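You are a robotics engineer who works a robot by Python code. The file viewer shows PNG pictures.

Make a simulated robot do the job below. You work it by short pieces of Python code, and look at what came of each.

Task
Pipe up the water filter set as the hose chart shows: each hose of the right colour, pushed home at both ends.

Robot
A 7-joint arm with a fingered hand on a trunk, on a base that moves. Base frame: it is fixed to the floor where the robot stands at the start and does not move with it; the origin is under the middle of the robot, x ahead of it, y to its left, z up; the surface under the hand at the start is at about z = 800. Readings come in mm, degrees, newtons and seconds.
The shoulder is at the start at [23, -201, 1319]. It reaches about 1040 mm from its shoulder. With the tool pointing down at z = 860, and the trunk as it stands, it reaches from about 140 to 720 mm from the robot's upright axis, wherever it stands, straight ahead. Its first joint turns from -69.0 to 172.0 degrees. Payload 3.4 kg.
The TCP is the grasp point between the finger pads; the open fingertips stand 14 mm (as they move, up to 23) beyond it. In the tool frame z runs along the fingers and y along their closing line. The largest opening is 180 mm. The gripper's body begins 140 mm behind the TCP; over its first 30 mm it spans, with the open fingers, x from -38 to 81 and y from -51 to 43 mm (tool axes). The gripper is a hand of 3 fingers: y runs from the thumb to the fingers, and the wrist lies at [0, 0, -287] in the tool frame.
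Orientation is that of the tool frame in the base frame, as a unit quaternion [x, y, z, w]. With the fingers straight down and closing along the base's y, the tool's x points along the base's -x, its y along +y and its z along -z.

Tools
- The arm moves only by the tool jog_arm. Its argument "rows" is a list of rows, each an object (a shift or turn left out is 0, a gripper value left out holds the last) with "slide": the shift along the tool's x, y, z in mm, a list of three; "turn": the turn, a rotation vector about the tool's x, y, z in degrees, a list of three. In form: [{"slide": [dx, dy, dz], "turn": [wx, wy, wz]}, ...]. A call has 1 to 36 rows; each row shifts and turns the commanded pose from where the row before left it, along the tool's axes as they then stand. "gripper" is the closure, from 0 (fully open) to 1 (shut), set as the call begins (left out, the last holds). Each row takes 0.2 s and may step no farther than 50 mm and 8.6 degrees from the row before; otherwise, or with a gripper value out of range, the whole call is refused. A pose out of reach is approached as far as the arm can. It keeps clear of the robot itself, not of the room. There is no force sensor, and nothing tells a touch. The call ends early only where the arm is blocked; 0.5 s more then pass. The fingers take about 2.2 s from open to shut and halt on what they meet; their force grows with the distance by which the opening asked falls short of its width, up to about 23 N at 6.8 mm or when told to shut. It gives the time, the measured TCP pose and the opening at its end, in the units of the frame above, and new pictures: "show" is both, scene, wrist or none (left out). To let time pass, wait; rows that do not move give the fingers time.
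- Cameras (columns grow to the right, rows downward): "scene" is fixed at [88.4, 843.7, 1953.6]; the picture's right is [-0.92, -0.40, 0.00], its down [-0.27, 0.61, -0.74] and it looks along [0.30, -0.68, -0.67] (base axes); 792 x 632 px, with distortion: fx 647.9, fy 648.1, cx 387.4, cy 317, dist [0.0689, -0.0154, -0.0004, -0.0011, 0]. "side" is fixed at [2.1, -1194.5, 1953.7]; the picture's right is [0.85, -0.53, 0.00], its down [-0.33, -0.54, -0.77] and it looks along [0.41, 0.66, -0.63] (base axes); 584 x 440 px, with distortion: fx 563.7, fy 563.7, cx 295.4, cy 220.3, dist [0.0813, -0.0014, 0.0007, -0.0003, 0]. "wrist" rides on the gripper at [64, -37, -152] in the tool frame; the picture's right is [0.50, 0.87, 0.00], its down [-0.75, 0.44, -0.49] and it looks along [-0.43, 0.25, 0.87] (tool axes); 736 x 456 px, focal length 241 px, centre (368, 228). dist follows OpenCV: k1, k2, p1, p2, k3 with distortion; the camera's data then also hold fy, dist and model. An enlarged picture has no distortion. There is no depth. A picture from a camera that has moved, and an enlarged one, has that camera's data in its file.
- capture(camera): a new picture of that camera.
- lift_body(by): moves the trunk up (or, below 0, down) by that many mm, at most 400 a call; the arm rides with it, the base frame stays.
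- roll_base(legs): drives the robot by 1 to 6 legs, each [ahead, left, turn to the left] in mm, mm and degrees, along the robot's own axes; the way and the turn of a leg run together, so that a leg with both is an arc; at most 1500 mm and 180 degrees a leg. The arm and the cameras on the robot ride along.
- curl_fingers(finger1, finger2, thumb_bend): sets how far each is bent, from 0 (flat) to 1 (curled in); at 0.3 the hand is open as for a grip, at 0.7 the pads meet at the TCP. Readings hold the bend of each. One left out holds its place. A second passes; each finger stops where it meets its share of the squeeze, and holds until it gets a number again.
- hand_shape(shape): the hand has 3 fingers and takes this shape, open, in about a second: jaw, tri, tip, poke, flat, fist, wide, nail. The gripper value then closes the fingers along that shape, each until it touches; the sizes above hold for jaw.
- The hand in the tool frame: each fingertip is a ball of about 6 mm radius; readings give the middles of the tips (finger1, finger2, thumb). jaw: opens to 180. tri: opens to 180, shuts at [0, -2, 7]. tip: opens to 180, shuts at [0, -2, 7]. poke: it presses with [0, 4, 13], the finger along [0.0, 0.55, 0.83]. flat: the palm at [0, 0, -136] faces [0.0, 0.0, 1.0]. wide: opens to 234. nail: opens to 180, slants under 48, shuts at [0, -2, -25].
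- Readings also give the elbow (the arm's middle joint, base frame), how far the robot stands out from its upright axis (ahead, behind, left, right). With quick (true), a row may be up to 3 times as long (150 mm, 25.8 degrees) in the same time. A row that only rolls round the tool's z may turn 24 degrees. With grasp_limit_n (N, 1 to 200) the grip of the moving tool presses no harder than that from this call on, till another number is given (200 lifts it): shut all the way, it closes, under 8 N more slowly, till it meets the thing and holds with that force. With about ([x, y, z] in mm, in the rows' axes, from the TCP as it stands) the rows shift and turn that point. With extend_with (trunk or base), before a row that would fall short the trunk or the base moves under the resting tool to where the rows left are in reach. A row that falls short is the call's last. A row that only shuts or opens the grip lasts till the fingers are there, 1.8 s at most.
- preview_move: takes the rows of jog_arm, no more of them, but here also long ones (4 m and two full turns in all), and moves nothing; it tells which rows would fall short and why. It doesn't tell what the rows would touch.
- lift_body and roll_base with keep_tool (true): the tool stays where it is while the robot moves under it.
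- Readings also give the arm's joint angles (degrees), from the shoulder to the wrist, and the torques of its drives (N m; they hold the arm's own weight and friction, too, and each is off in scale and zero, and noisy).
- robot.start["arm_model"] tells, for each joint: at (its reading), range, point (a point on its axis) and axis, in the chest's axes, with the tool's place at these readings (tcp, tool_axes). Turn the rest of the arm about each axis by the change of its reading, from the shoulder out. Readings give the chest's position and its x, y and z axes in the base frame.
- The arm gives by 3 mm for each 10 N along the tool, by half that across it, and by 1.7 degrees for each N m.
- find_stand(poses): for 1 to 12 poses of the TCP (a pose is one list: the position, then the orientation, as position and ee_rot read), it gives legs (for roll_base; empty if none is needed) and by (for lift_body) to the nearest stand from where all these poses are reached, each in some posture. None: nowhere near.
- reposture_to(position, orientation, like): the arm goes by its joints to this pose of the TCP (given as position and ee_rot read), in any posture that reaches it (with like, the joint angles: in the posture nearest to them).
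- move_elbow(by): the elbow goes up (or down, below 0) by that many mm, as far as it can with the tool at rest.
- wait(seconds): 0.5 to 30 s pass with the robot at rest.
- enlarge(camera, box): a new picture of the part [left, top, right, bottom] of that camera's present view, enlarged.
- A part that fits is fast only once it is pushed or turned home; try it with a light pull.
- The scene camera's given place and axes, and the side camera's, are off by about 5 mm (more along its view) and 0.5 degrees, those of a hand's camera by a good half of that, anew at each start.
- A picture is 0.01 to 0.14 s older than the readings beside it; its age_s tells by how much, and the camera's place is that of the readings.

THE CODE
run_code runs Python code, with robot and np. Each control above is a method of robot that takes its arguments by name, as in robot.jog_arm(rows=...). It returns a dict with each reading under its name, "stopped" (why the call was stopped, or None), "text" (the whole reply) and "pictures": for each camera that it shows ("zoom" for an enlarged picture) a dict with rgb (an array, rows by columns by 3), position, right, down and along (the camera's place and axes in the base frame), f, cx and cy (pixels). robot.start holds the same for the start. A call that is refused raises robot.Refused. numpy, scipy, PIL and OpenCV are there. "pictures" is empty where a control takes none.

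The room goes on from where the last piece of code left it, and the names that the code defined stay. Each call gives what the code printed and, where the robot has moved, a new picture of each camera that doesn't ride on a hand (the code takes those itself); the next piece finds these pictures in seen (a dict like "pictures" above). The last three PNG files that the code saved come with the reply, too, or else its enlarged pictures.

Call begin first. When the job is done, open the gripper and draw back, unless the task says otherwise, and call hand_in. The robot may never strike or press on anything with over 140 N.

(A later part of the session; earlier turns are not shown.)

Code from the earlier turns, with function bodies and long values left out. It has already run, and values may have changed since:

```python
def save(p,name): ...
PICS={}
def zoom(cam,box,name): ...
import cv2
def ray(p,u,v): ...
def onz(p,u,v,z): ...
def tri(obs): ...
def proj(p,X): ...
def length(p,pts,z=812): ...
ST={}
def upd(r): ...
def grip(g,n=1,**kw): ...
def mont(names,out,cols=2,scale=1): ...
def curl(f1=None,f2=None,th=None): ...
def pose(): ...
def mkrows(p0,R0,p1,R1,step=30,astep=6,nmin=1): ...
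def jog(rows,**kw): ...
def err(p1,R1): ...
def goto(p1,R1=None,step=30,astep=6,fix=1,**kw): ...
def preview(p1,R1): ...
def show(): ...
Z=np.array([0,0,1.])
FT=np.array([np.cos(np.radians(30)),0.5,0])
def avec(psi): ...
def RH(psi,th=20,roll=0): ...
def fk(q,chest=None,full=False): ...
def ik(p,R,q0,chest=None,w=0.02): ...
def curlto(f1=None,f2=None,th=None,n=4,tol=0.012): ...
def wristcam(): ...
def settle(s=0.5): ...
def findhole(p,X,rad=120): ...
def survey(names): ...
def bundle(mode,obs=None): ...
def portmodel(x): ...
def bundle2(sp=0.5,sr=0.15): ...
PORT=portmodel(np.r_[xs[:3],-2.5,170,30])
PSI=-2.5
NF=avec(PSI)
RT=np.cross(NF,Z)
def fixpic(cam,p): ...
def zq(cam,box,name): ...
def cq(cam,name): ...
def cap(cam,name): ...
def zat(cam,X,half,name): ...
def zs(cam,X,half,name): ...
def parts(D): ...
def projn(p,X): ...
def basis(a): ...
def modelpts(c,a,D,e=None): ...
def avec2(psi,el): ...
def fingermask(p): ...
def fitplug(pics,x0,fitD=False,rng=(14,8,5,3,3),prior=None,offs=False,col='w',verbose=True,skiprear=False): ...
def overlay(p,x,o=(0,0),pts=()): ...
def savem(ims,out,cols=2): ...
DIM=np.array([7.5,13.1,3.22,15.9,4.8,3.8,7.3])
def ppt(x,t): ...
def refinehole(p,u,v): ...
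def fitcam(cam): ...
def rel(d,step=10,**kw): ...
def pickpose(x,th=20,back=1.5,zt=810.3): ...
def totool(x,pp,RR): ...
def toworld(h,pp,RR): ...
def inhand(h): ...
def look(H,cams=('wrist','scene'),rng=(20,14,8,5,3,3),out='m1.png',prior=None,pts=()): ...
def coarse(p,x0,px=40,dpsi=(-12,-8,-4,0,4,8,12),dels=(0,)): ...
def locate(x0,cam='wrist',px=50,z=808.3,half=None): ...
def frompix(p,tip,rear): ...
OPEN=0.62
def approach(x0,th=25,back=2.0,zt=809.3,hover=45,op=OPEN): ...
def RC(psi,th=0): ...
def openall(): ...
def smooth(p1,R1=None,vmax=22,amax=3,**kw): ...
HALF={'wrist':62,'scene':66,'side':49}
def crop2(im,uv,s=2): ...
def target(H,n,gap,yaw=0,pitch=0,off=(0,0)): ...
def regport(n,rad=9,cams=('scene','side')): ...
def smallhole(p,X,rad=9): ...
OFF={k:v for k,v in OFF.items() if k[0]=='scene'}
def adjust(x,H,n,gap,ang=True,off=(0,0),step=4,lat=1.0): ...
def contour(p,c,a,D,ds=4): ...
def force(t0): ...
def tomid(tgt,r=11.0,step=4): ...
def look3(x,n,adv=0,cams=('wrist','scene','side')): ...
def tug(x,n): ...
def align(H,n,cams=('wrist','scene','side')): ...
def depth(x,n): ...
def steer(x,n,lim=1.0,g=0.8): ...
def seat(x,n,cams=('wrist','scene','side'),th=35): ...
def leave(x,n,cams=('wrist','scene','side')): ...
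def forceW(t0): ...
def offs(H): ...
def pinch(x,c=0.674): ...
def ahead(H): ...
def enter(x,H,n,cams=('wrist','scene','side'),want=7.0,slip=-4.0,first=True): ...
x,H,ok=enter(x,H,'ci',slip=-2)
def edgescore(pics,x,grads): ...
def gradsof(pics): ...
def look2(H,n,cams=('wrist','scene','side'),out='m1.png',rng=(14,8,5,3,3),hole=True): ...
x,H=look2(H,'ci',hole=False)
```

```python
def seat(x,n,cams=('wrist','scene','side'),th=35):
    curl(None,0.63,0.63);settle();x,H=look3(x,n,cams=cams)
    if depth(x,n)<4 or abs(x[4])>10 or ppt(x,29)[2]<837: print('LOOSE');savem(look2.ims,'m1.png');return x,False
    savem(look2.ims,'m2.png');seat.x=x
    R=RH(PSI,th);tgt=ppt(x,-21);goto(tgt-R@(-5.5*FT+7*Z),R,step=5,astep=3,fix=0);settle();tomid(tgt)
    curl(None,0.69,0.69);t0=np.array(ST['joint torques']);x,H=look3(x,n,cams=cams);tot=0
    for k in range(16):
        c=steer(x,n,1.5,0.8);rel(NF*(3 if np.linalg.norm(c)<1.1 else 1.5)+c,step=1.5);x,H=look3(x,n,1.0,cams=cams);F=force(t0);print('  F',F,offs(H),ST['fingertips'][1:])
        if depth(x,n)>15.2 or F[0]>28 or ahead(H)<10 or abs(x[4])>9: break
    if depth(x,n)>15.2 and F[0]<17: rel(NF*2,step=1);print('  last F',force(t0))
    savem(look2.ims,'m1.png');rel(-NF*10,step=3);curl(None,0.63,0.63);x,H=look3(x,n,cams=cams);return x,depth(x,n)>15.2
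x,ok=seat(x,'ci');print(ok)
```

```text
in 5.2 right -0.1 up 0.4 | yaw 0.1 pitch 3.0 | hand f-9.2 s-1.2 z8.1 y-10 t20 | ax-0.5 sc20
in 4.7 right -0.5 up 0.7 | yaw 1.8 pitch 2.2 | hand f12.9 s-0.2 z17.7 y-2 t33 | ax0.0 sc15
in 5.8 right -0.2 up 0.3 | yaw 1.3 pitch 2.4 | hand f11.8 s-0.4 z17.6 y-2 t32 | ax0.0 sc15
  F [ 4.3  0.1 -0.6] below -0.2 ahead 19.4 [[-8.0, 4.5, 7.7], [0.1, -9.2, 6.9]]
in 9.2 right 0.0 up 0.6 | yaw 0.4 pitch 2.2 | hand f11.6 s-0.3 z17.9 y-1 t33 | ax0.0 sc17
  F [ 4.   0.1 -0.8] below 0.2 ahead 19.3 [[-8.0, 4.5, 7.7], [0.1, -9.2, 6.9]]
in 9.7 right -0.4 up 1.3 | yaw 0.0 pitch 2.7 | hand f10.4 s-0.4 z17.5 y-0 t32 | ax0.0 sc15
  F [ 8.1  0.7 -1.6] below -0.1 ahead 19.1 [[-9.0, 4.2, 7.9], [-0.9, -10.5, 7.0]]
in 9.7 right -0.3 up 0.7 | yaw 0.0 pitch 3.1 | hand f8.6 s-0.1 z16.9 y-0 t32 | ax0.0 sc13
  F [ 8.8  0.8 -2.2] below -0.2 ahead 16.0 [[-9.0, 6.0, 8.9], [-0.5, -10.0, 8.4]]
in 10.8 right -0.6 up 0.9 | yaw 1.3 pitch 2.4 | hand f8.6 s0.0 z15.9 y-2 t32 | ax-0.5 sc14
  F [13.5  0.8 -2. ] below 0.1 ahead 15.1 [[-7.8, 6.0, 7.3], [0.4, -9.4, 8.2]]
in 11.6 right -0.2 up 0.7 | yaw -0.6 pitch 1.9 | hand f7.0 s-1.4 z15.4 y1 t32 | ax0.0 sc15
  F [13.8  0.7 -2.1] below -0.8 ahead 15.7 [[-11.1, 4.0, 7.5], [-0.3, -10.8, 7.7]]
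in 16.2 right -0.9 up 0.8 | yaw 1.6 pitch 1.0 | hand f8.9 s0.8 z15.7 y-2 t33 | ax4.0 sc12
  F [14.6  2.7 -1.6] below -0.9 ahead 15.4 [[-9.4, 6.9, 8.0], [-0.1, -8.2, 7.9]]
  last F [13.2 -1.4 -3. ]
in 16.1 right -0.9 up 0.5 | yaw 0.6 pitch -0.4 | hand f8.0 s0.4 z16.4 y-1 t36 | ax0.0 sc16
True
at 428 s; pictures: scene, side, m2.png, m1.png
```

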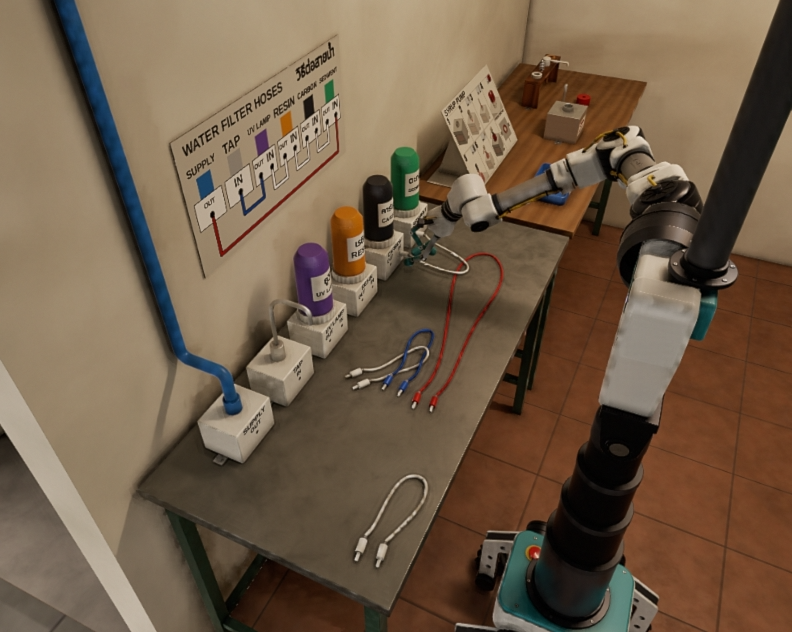

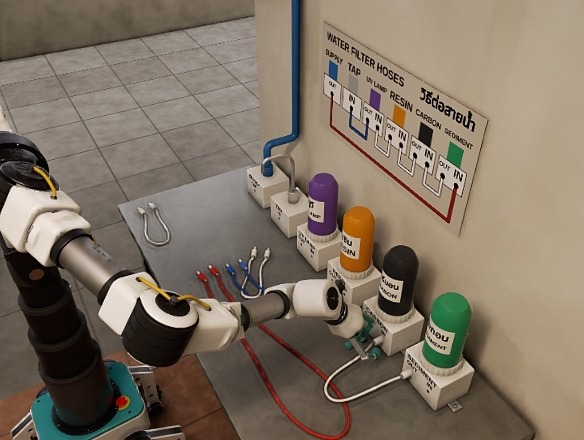

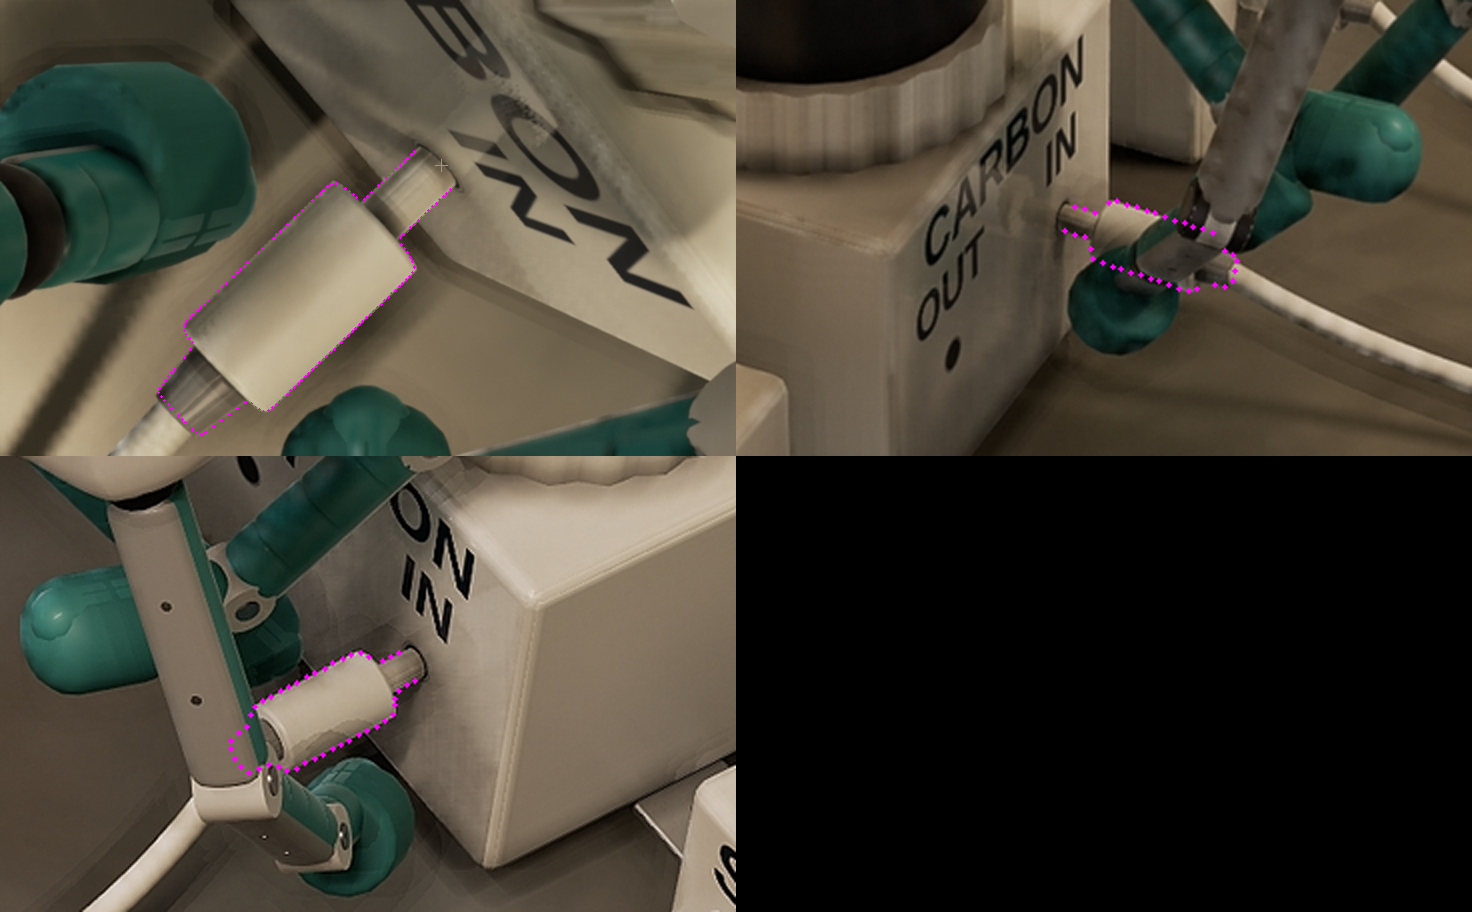

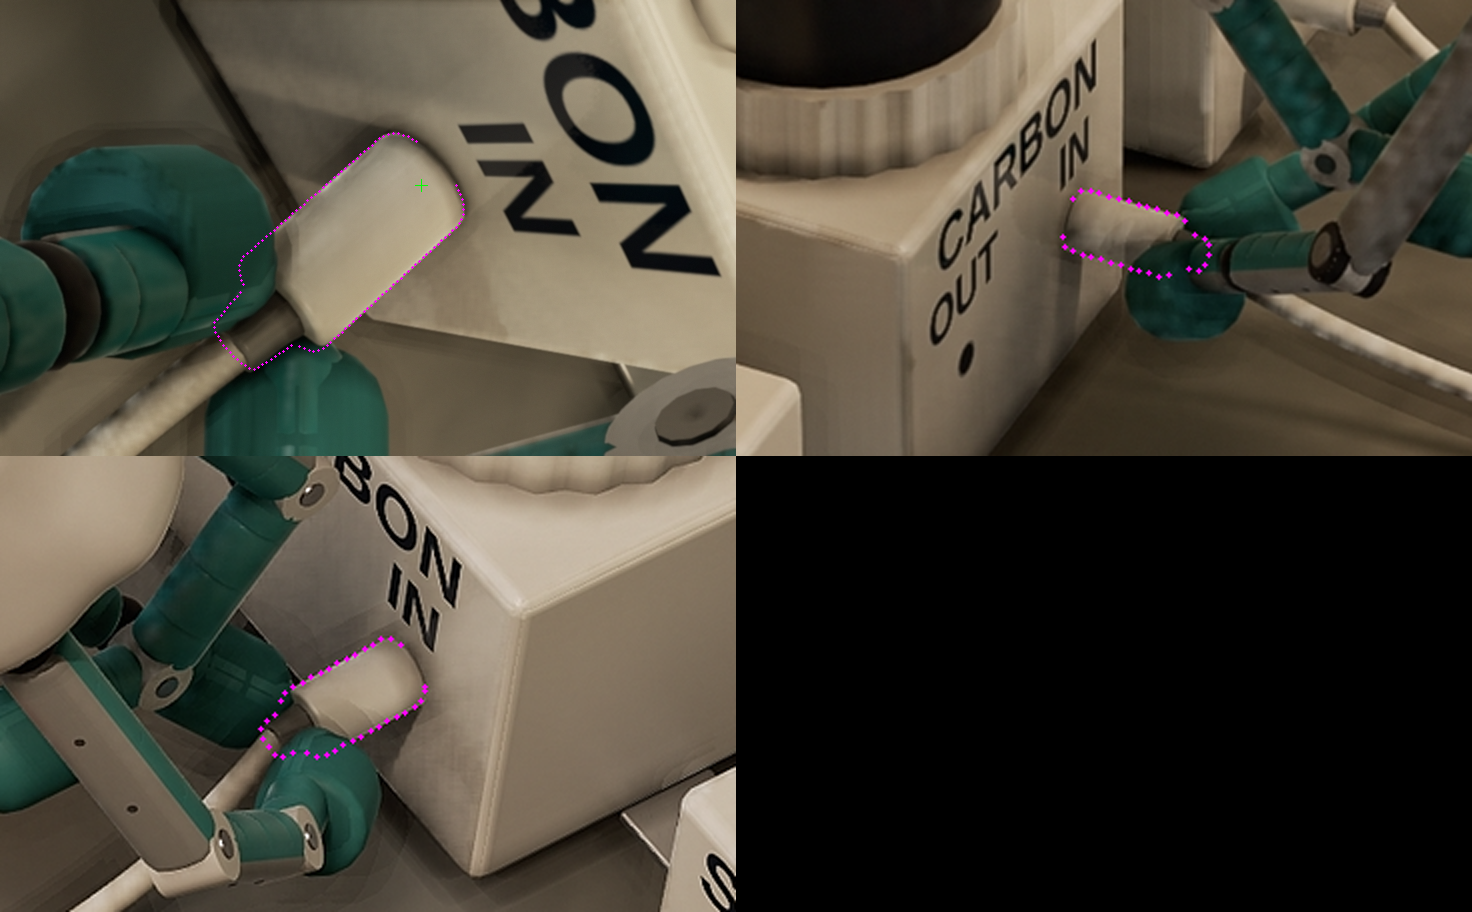

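```python
x=leave(x,'ci')
smooth([500,-330,930],RH(40,20));smooth([500,-260,920],RH(88,15));settle();show()
cap('wrist','p3');zs('scene',[510,-170,808],75,'p2');zs('wrist',[490,-200,808],150,'p1')
```

```text
in 15.8 right -0.6 up 1.2 | yaw 1.5 pitch 1.7 | hand f0.3 s0.1 z10.8 y-2 t33 | ax0.0 sc12
  pull [-7.4 -0.5  3.6]
in 16.3 right 0.4 up -0.7 | yaw 0.5 pitch -1.2 | hand f9.5 s-1.0 z85.0 y-1 t36 | ax1.5 sc18
pos [500.9, -261.1, 919.6] q [72.9, 66.3, -86.1, 116.8, 87.5, -70.3, 20.8] base [-0.6, 3.3, 0.2] elbow [197.8, -538.8, 1266.5] bend [1.0, 0.62, 0.62]
at 447 s; pictures: scene, side, p3.png, p2.png, p1.png
```

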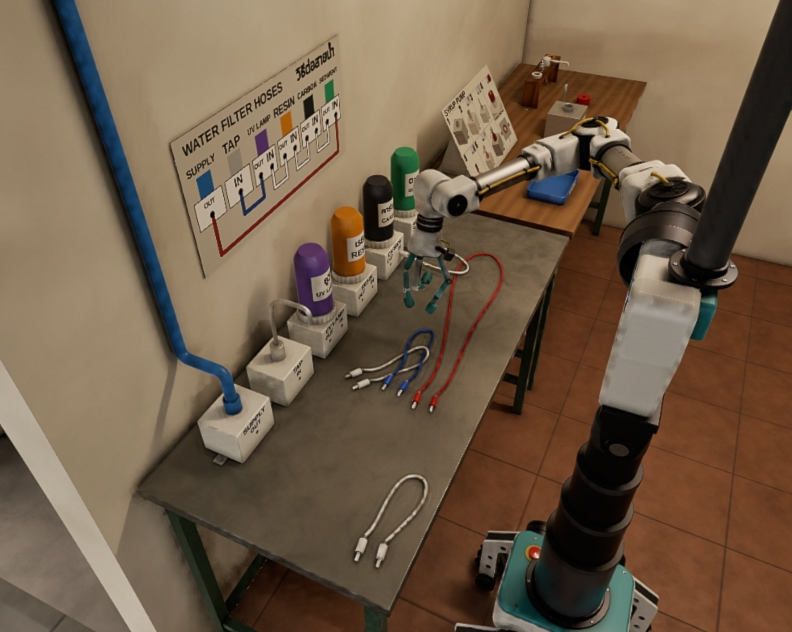

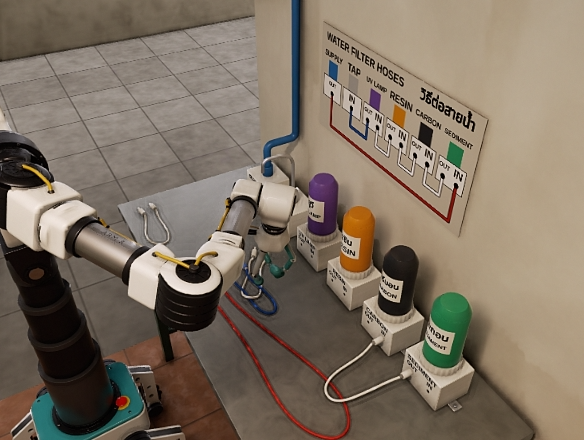

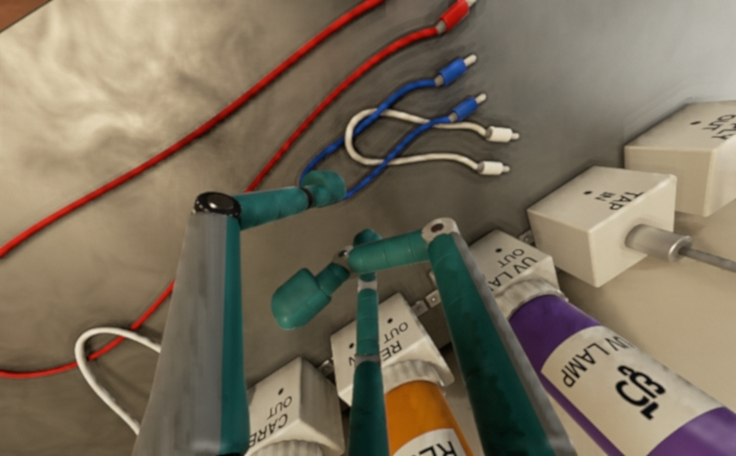

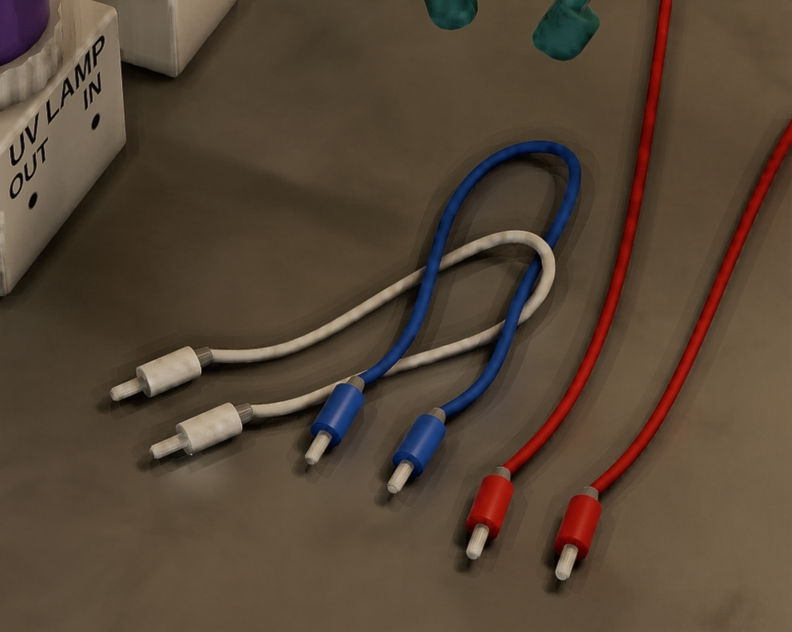

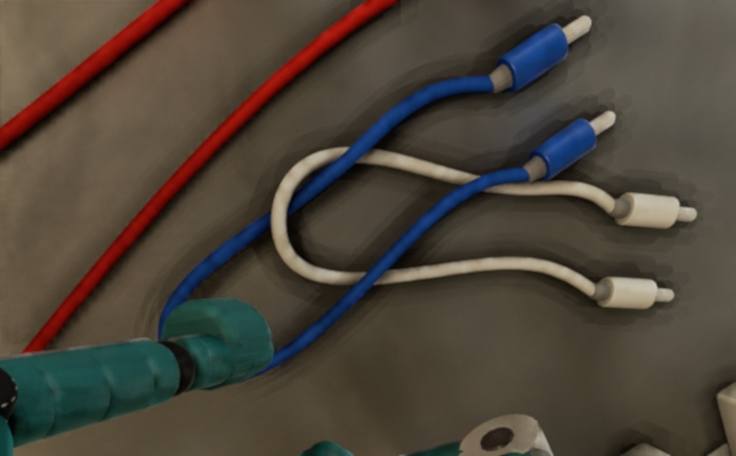

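```python
P1,P2=PICS['p1'],PICS['p2']
XB1=frompix(P2,(312,460),(358,380));XB2=frompix(P2,(394,489),(439,411));XA1=frompix(P2,(114,395),(211,355));XA2=frompix(P2,(153,453),(251,411));print(XB1,XB2,XA1,XA2)
for q in [(251,411),(275,409),(300,402),(325,391),(400,366),(450,349)]: print('w2',onz(P2,*q,804))
print(tri([(P2,430,268),(P1,372,277)]),tri([(P2,515,318),(P1,352,157)]),tri([(P2,543,245),(P1,279,218)]))
for q in [(540,146),(575,175),(455,200)]: print('blue',onz(P2,*q,805))
for q in [(510,470),(590,370),(630,250),(660,50)]: print('red',onz(P2,*q,804))
```

```text
[ 510.15 -104.26  808.3    89.64   -2.  ] [ 469.68 -102.04  808.3    88.55   -2.  ] [590.34 -97.56 808.3   51.52  -2.  ] [559.16 -73.28 808.3   52.03  -2.  ]
w2 [548.71 -93.33 804.  ]
w2 [539.26 -98.68 804.  ]
w2 [ 530.63 -107.    804.  ]
w2 [ 522.94 -117.6   804.  ]
w2 [ 497.64 -145.19  804.  ]
w2 [ 480.66 -164.    804.  ]
(array([ 508.77, -208.07,  804.7 ]), array([0.11, 0.11])) (array([ 459.93, -190.67,  807.66]), array([0.71, 0.71])) (array([ 462.08, -231.82,  816.54]), array([0.63, 0.63]))
blue [ 490.95 -306.11  805.  ]
blue [ 468.09 -293.62  805.  ]
blue [ 514.91 -254.86  805.  ]
red [ 428.65 -106.35  804.  ]
red [ 417.08 -176.86  804.  ]
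red [ 426.57 -256.77  804.  ]
red [ 461.   -396.59  804.  ]
at 447 s; pictures: none, as the robot has not moved
```

```python
x=approach(XB1,th=15,back=-4.0,op=0.635);savem([locate.im],'m2.png');show()
```

```text
fit [ 511.76 -103.33  808.31   89.09   -1.88] n [152] rms 0.42 offs  
fit [ 510.98 -103.57  808.35   88.55   -2.62] n [200] rms 0.4 offs  
to go [  0.17  -1.09 -13.21] yaw err [ 0.02 -0.06 -0.78]
pos [511.7, -92.9, 831.8] q [67.5, 44.8, -92.6, 111.1, 73.2, -64.9, 37.9] base [-0.6, 3.3, 0.2] elbow [294.0, -449.7, 1200.4] bend [1.0, 0.63, 0.64]
at 452 s; pictures: scene, side, m2.png
```

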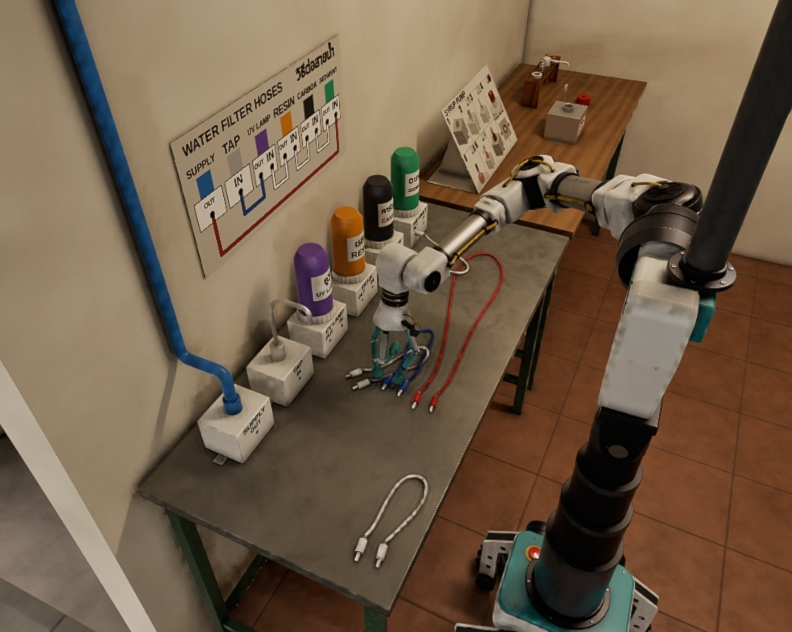

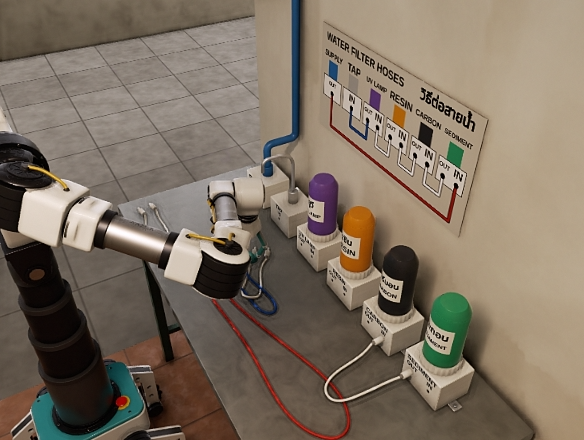

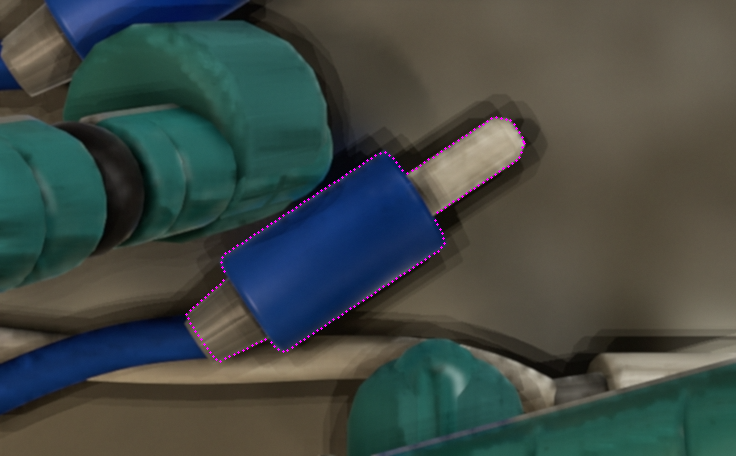

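```python
H=pinch(x);H=(H[0]-6*H[1],H[1]);rel(Z*5,step=3);rel(Z*30,step=8);x,H=look(H,out='m1.png');print(offs(H))
```

```text
down [511.3, -93.7, 818.7] [ 0.3 -0.7 -3. ]
  down [511.3, -93.6, 818.5] [ 0.1 -1.5 -4.9]
pinch [512.8, -93.9, 822.5] [1.0, 0.67, 0.66] [[-11.5, 7.1, 8.0], [-0.1, -12.9, 7.1]]
fit [ 510.62 -102.14  837.56   80.71    4.03] n [128, 63] rms 0.44 offs [ 1.85 -0.78  0.42 -0.55] 
in hand {'f': -12.0, 's': -0.7, 'z': 11.3, 'yaw': 8.7, 'tilt': 10.8} tips [[-13.8, 5.0, 9.1], [-0.1, -12.9, 7.1]]
below 3.9 ahead -3.4
at 459 s; pictures: scene, side, m1.png
```

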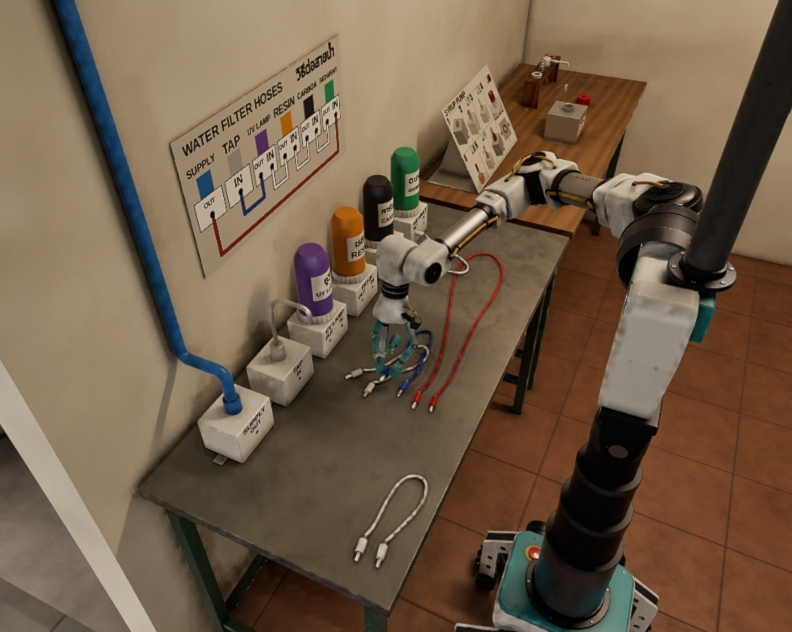

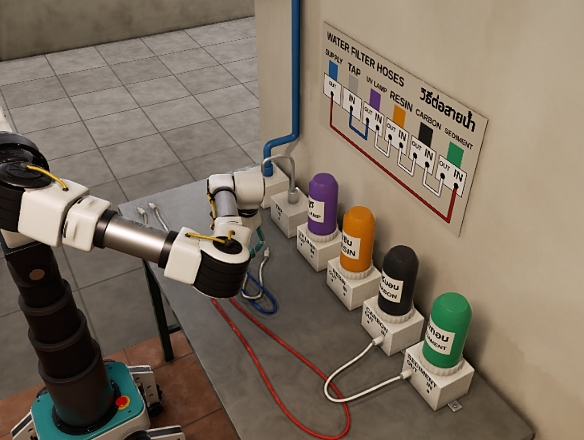

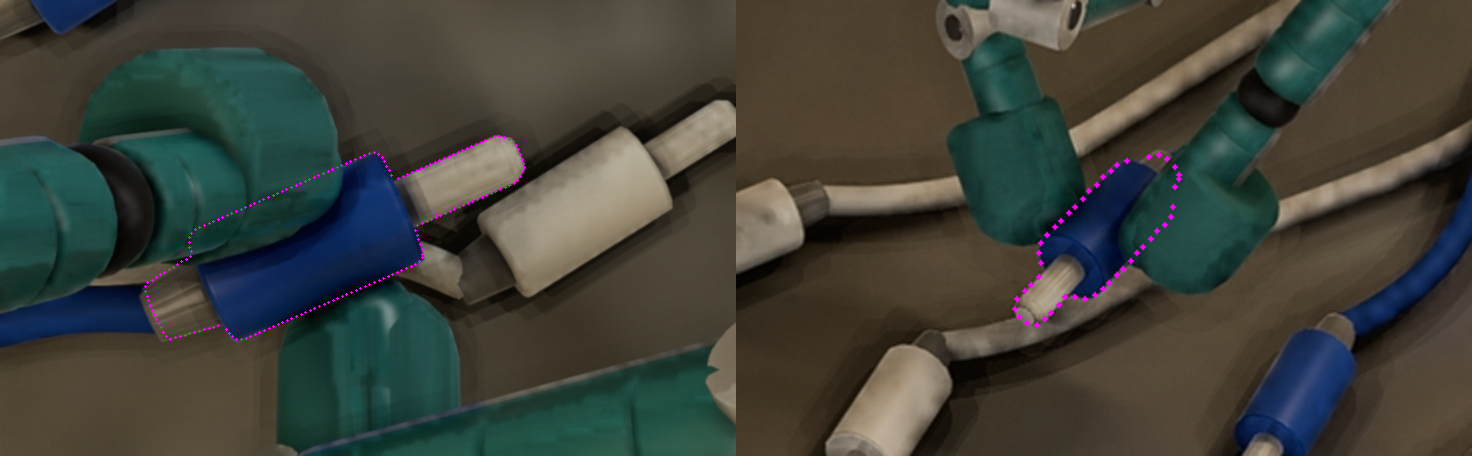

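```python
smooth([550,-160,843],RH(60,15),vmax=12);x,H=look(H,cams=('wrist',),out='m2.png');print(offs(H))
smooth([588,-232,838],RH(35,15),vmax=12);x,H=look(H,cams=('wrist',),out='m1.png');print(offs(H))
rel(Z*(809-x[2]),step=5);curl(None,0.62,0.62);rel(Z*70,step=15);settle()
zs('scene',[530,-170,808],80,'p2')
```

```text
fit [ 545.37 -166.93  827.43   50.13    6.76] n [133] rms 0.5 offs  
in hand {'f': -11.4, 's': -1.0, 'z': 12.2, 'yaw': 10.0, 'tilt': 7.9} tips [[-13.8, 5.0, 9.1], [-0.1, -12.9, 7.1]]
below 4.5 ahead -2.9
fit [ 580.7  -235.79  823.37   24.35    6.99] n [139] rms 0.55 offs  
in hand {'f': -11.7, 's': -1.3, 'z': 12.0, 'yaw': 10.5, 'tilt': 8.0} tips [[-13.8, 5.0, 9.1], [-0.1, -12.9, 7.1]]
below 4.4 ahead -3.3
at 469 s; pictures: scene, side, m2.png, m1.png, p2.png
```

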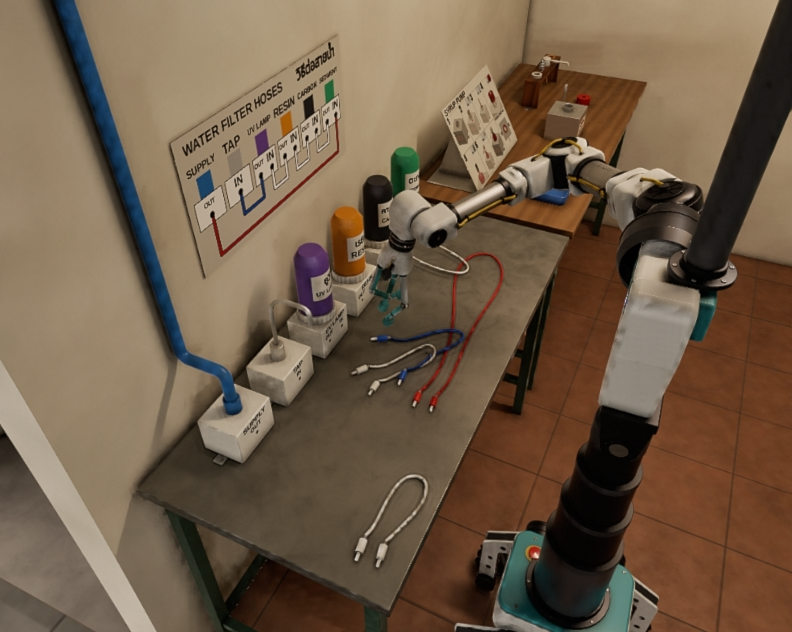

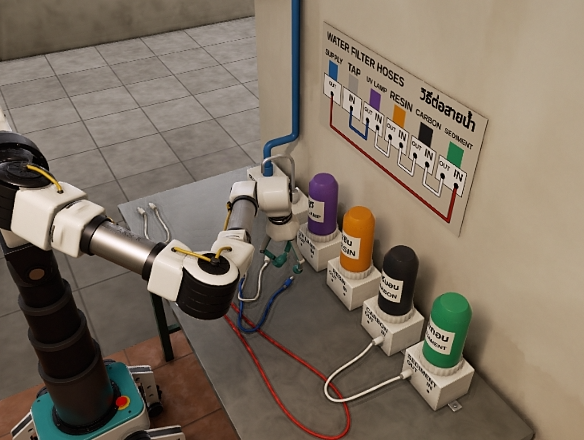

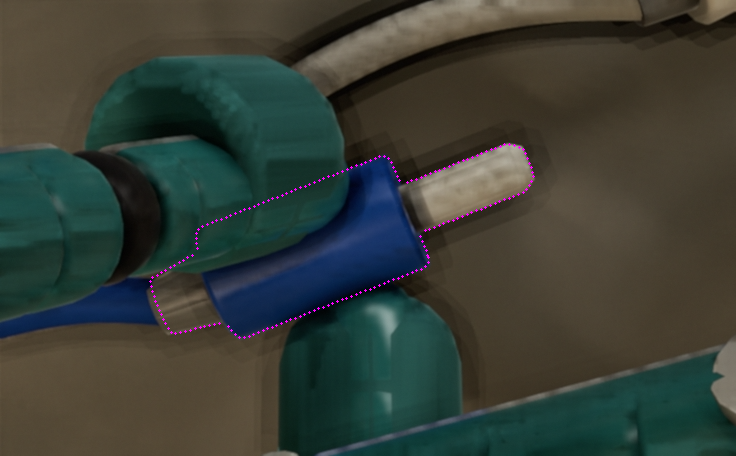

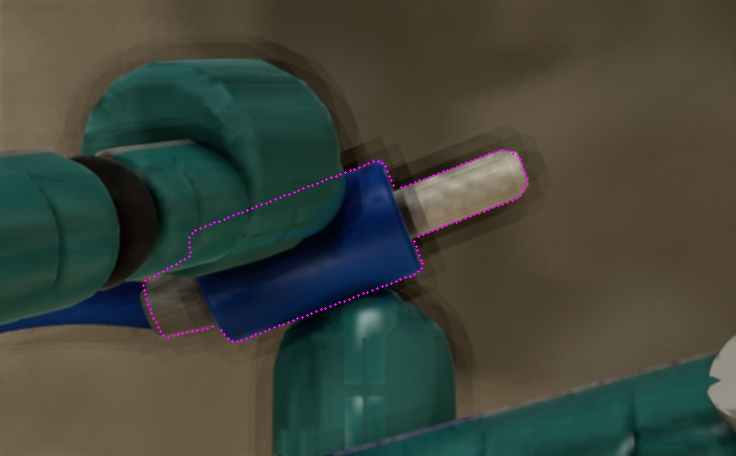

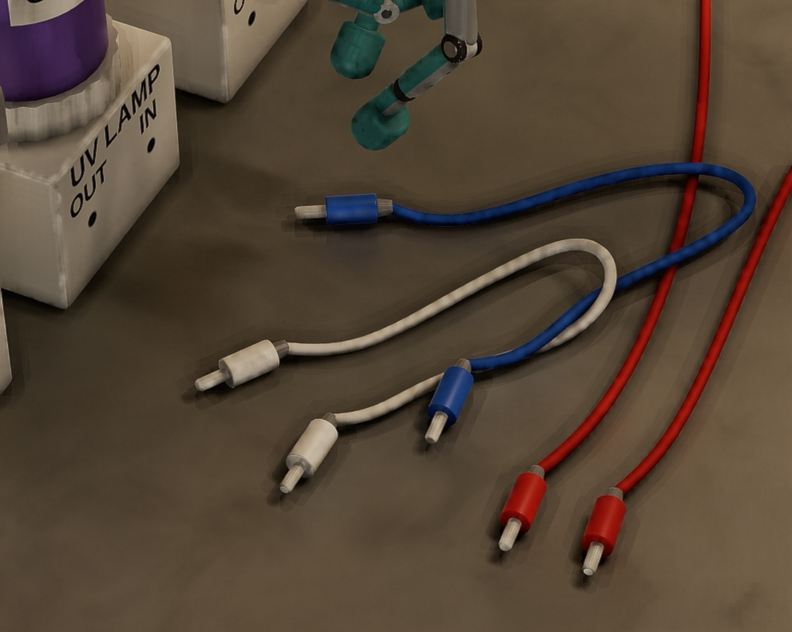

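```python
def tonail():
    curlto(None,0.4,0.4);curlto(0.4,None,None);upd(robot.hand_shape(shape='nail'));grip(0.82,grasp_limit_n=8)
def topinch():
    jog([{}],grasp_limit_n=200);upd(robot.hand_shape(shape='jaw'));curlto(1.0,0.3,0.3);curlto(None,OPEN,OPEN)
Gc=np.array([0,-4,-25.])
def nailapproach(x):
    x=np.array(x,float);Rk=RC(x[3]);Pk=np.r_[x[:2],809]-Rk@Gc
    goto(Pk+[0,0,50],Rk,fix=0);settle();x=locate(x);Rk=RC(x[3]);Pk=np.r_[x[:2],809]-Rk@Gc
    goto(Pk+[0,0,14],Rk,step=12,fix=0);settle();x=locate(x,px=16);Pk=np.r_[x[:2],809]-Rk@Gc
    nailapproach.d=Pk-locate.p['tp'];return x
def nailgrip(x):
    rel(nailapproach.d+[0,0,3],step=4);settle();t0=np.array(ST['joint torques'])
    for k in range(6):
        rel([0,0,-1.5]);F=force(t0);print('  down',ST['position'],F)
        if F[2]<-3: break
    r=grip(1.0,grasp_limit_n=8);print(r['fingertips'],r['finger_gap'],r['position'])
    H=(np.array([-1.0,-4,-30]),np.array([-np.cos(0.15),0,np.sin(0.15)]))
    rel([0,0,40],step=8);x,H=look(H,cams=('wrist',),out='m1.png');return x,H
XA1=frompix(PICS['p2'],(198,385),(286,348));print(XA1)
rel([-40,60,30],step=20);tonail()
smooth([540,-130,900],RH(125,5),amax=6);smooth([570,-110,870],RC(XA1[3]),amax=6);show()
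x=nailapproach(XA1);savem([locate.im,cq('wrist','t')['rgb']],'m2.png')
```

```text
[ 582.53 -112.72  808.3    52.02   -2.  ]
pos [568.3, -108.8, 869.5] q [78.7, 34.1, -98.6, 100.9, 77.3, -77.4, -73.5] base [-0.6, 3.3, 0.2] elbow [349.3, -389.7, 1245.0] bend [0.68, 0.68, 0.48]
fit [ 585.16 -112.85  808.66   54.95   -0.7 ] n [185] rms 0.7 offs  
fit [ 584.   -113.41  808.69   55.03   -0.38] n [178] rms 0.81 offs
at 493 s; pictures: scene, side, m2.png
```

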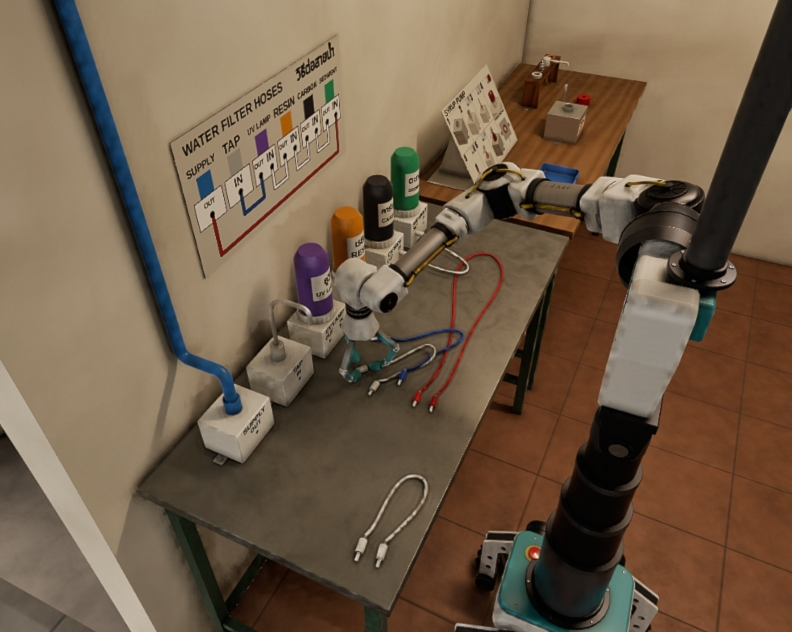

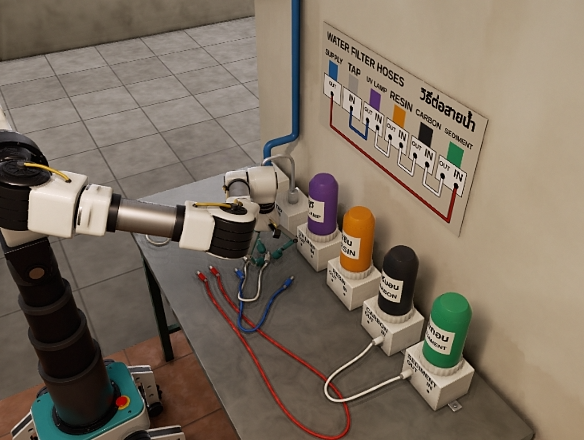

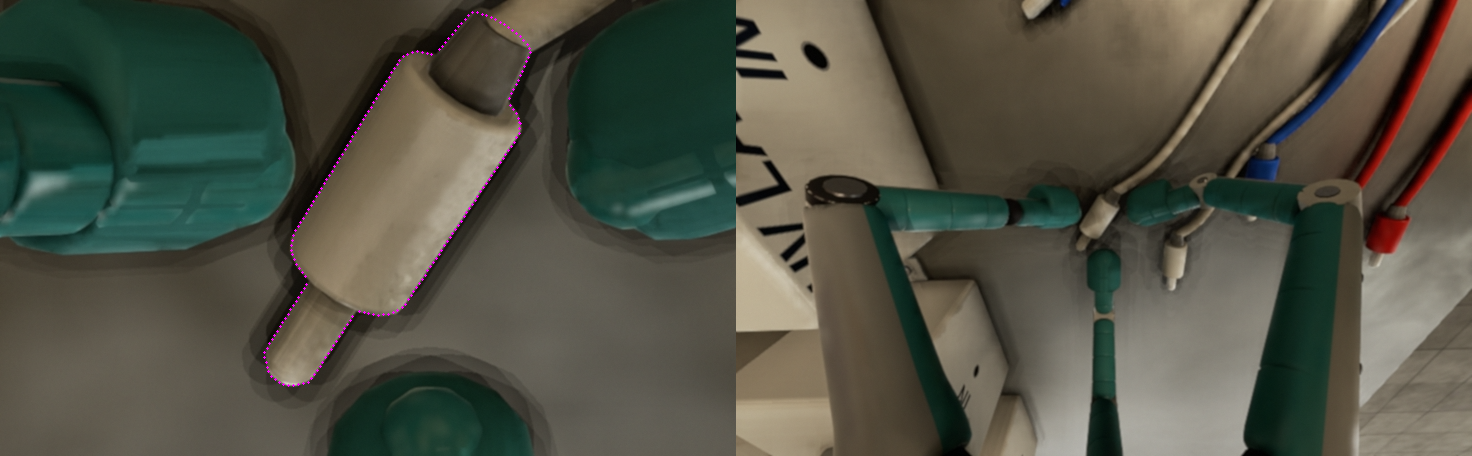

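```python
x,H=nailgrip(x)
smooth([520,-130,930],RC(55,10),vmax=14);x,H=look(H,cams=('wrist',),out=None);a=zat('scene',[500,-160,850],110,'t')['rgb']
smooth([480,-150,1020],RC(55,18),vmax=12);x,H=look(H,cams=('wrist',),out='m1.png');b=zat('scene',[500,-160,850],110,'t')['rgb']
savem([a,b],'m2.png');zs('side',[500,-160,850],90,'p1');show()
```

```text
down [581.3, -111.6, 785.0] [ 0.8 -0.3 -1. ]
  down [582.1, -111.0, 784.8] [ 0.6 -0.5 -0.8]
  down [580.1, -112.3, 782.0] [ 0.9 -0.5 -0.9]
  down [580.5, -112.5, 781.6] [ 1.4 -0.9 -2.5]
  down [582.0, -112.0, 781.9] [ 0.2 -0.9 -4.7]
[[12.0, 8.9, -25.7], [-8.8, 5.8, -27.3], [-0.3, -14.9, -26.4]] 19.1 [582.0, -112.3, 779.5]
fit [ 586.21 -112.78  846.45   48.58   -1.04] n [109] rms 0.52 offs  
in hand {'f': -3.9, 's': -3.0, 'z': -27.2, 'yaw': 156.3, 'tilt': 1.0} tips [[-10.0, 6.9, -26.1], [-0.2, -14.9, -25.7]]
fit [ 521.53 -133.39  956.38   48.41   11.36] n [94] rms 0.96 offs  
in hand {'f': -4.0, 's': -2.1, 'z': -26.7, 'yaw': 156.6, 'tilt': -1.6} tips [[-11.1, 5.6, -25.3], [0.5, -14.7, -27.3]]
fit [ 486.52 -166.92 1047.63   91.85   33.36] n [0] rms 0.0 offs  
in hand {'f': -6.1, 's': -13.5, 'z': -29.9, 'yaw': 118.3, 'tilt': -18.6} tips [[-3.7, 2.0, -24.5], [-0.2, -5.4, -26.1]]
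pos [480.9, -150.7, 1019.6] q [88.3, 62.5, -91.6, 135.5, 80.4, -71.5, -70.9] base [-0.6, 3.3, 0.2] elbow [228.4, -529.5, 1301.5] bend [0.75, 0.75, 0.49]
at 507 s; pictures: scene, side, m1.png, m2.png, p1.png
```

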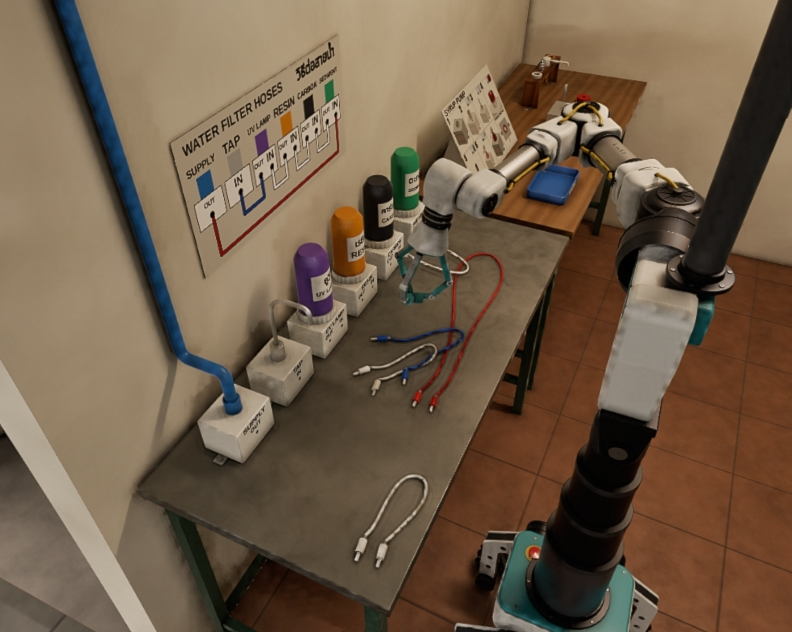

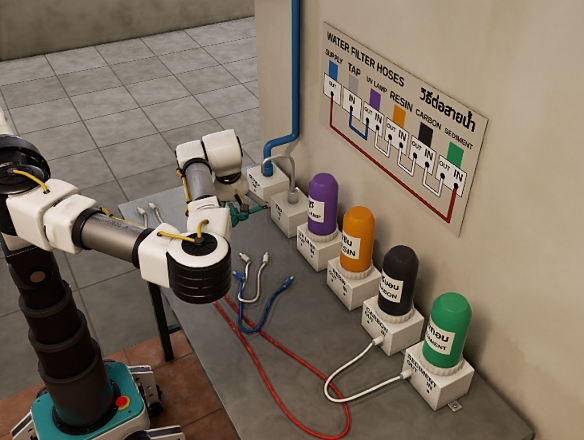

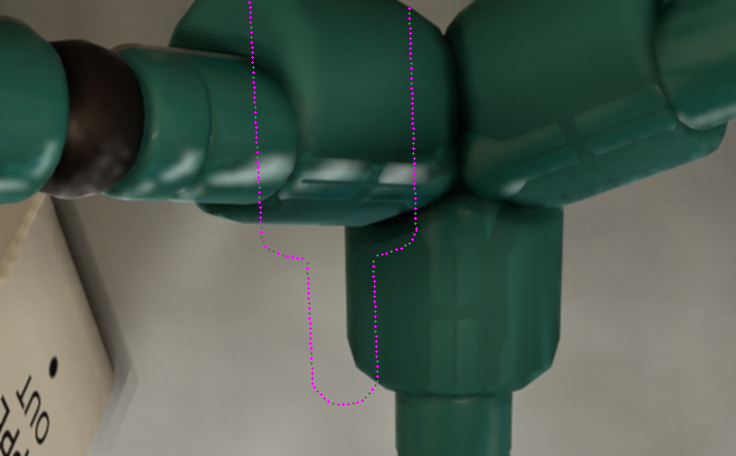

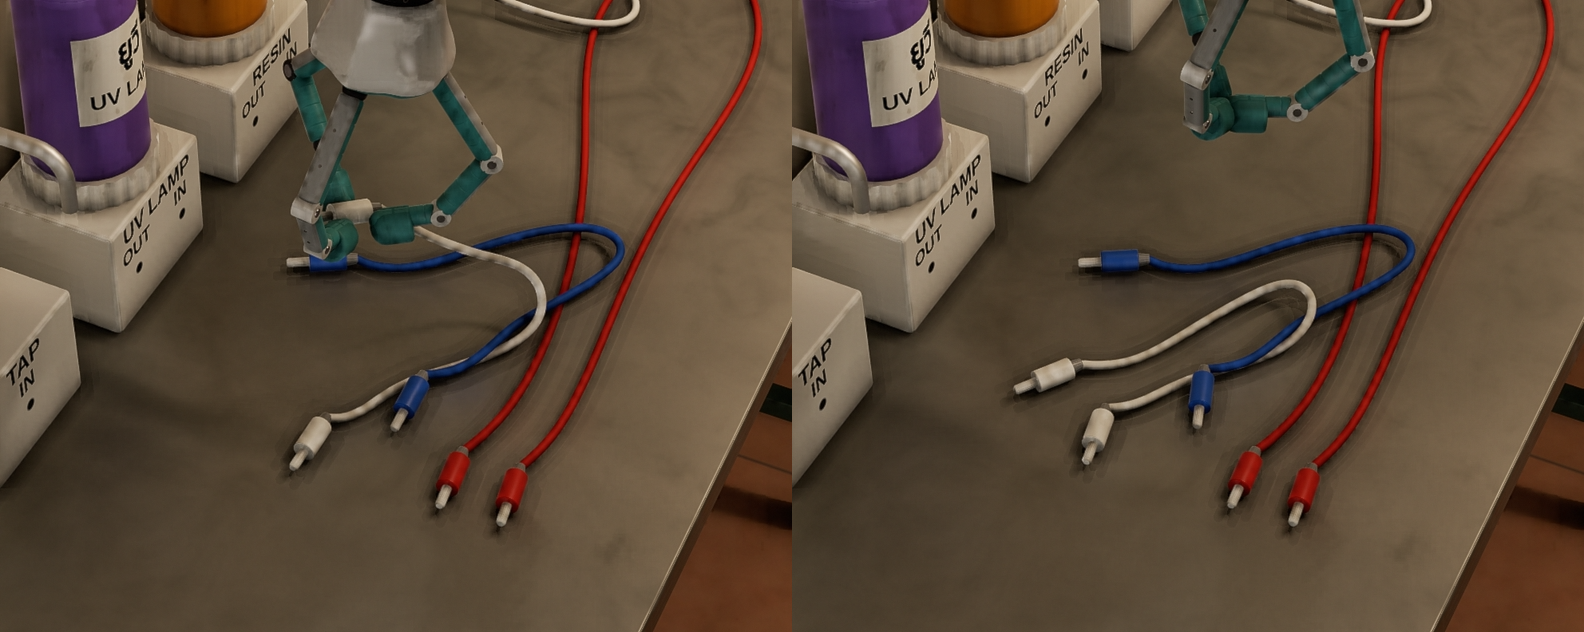

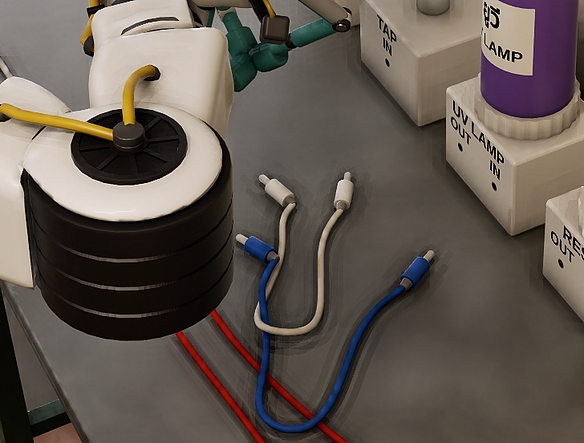

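```python
smooth([520,-200,950],RH(125,10),amax=6);topinch();smooth([550,-240,900],RH(25,28),amax=6);settle()
zs('scene',[530,-170,808],80,'p2')
x=approach(np.r_[581,-236,808.3,24,-2],th=30,back=3.5);savem([locate.im],'m2.png');show()
```

```text
fit [ 581.15 -231.4   808.31   27.24   -0.54] n [136] rms 0.37 offs  
fit [ 581.32 -229.98  808.3    27.1    -1.04] n [190] rms 0.43 offs  
to go [  0.29  -0.72 -14.42] yaw err [0.05 0.06 0.38]
pos [581.3, -228.8, 833.9] q [57.0, 62.1, -91.6, 114.4, 39.7, -44.9, 103.2] base [-0.6, 3.3, 0.2] elbow [195.1, -526.8, 1202.1] bend [1.0, 0.62, 0.62]
at 530 s; pictures: scene, side, p2.png, m2.png
```

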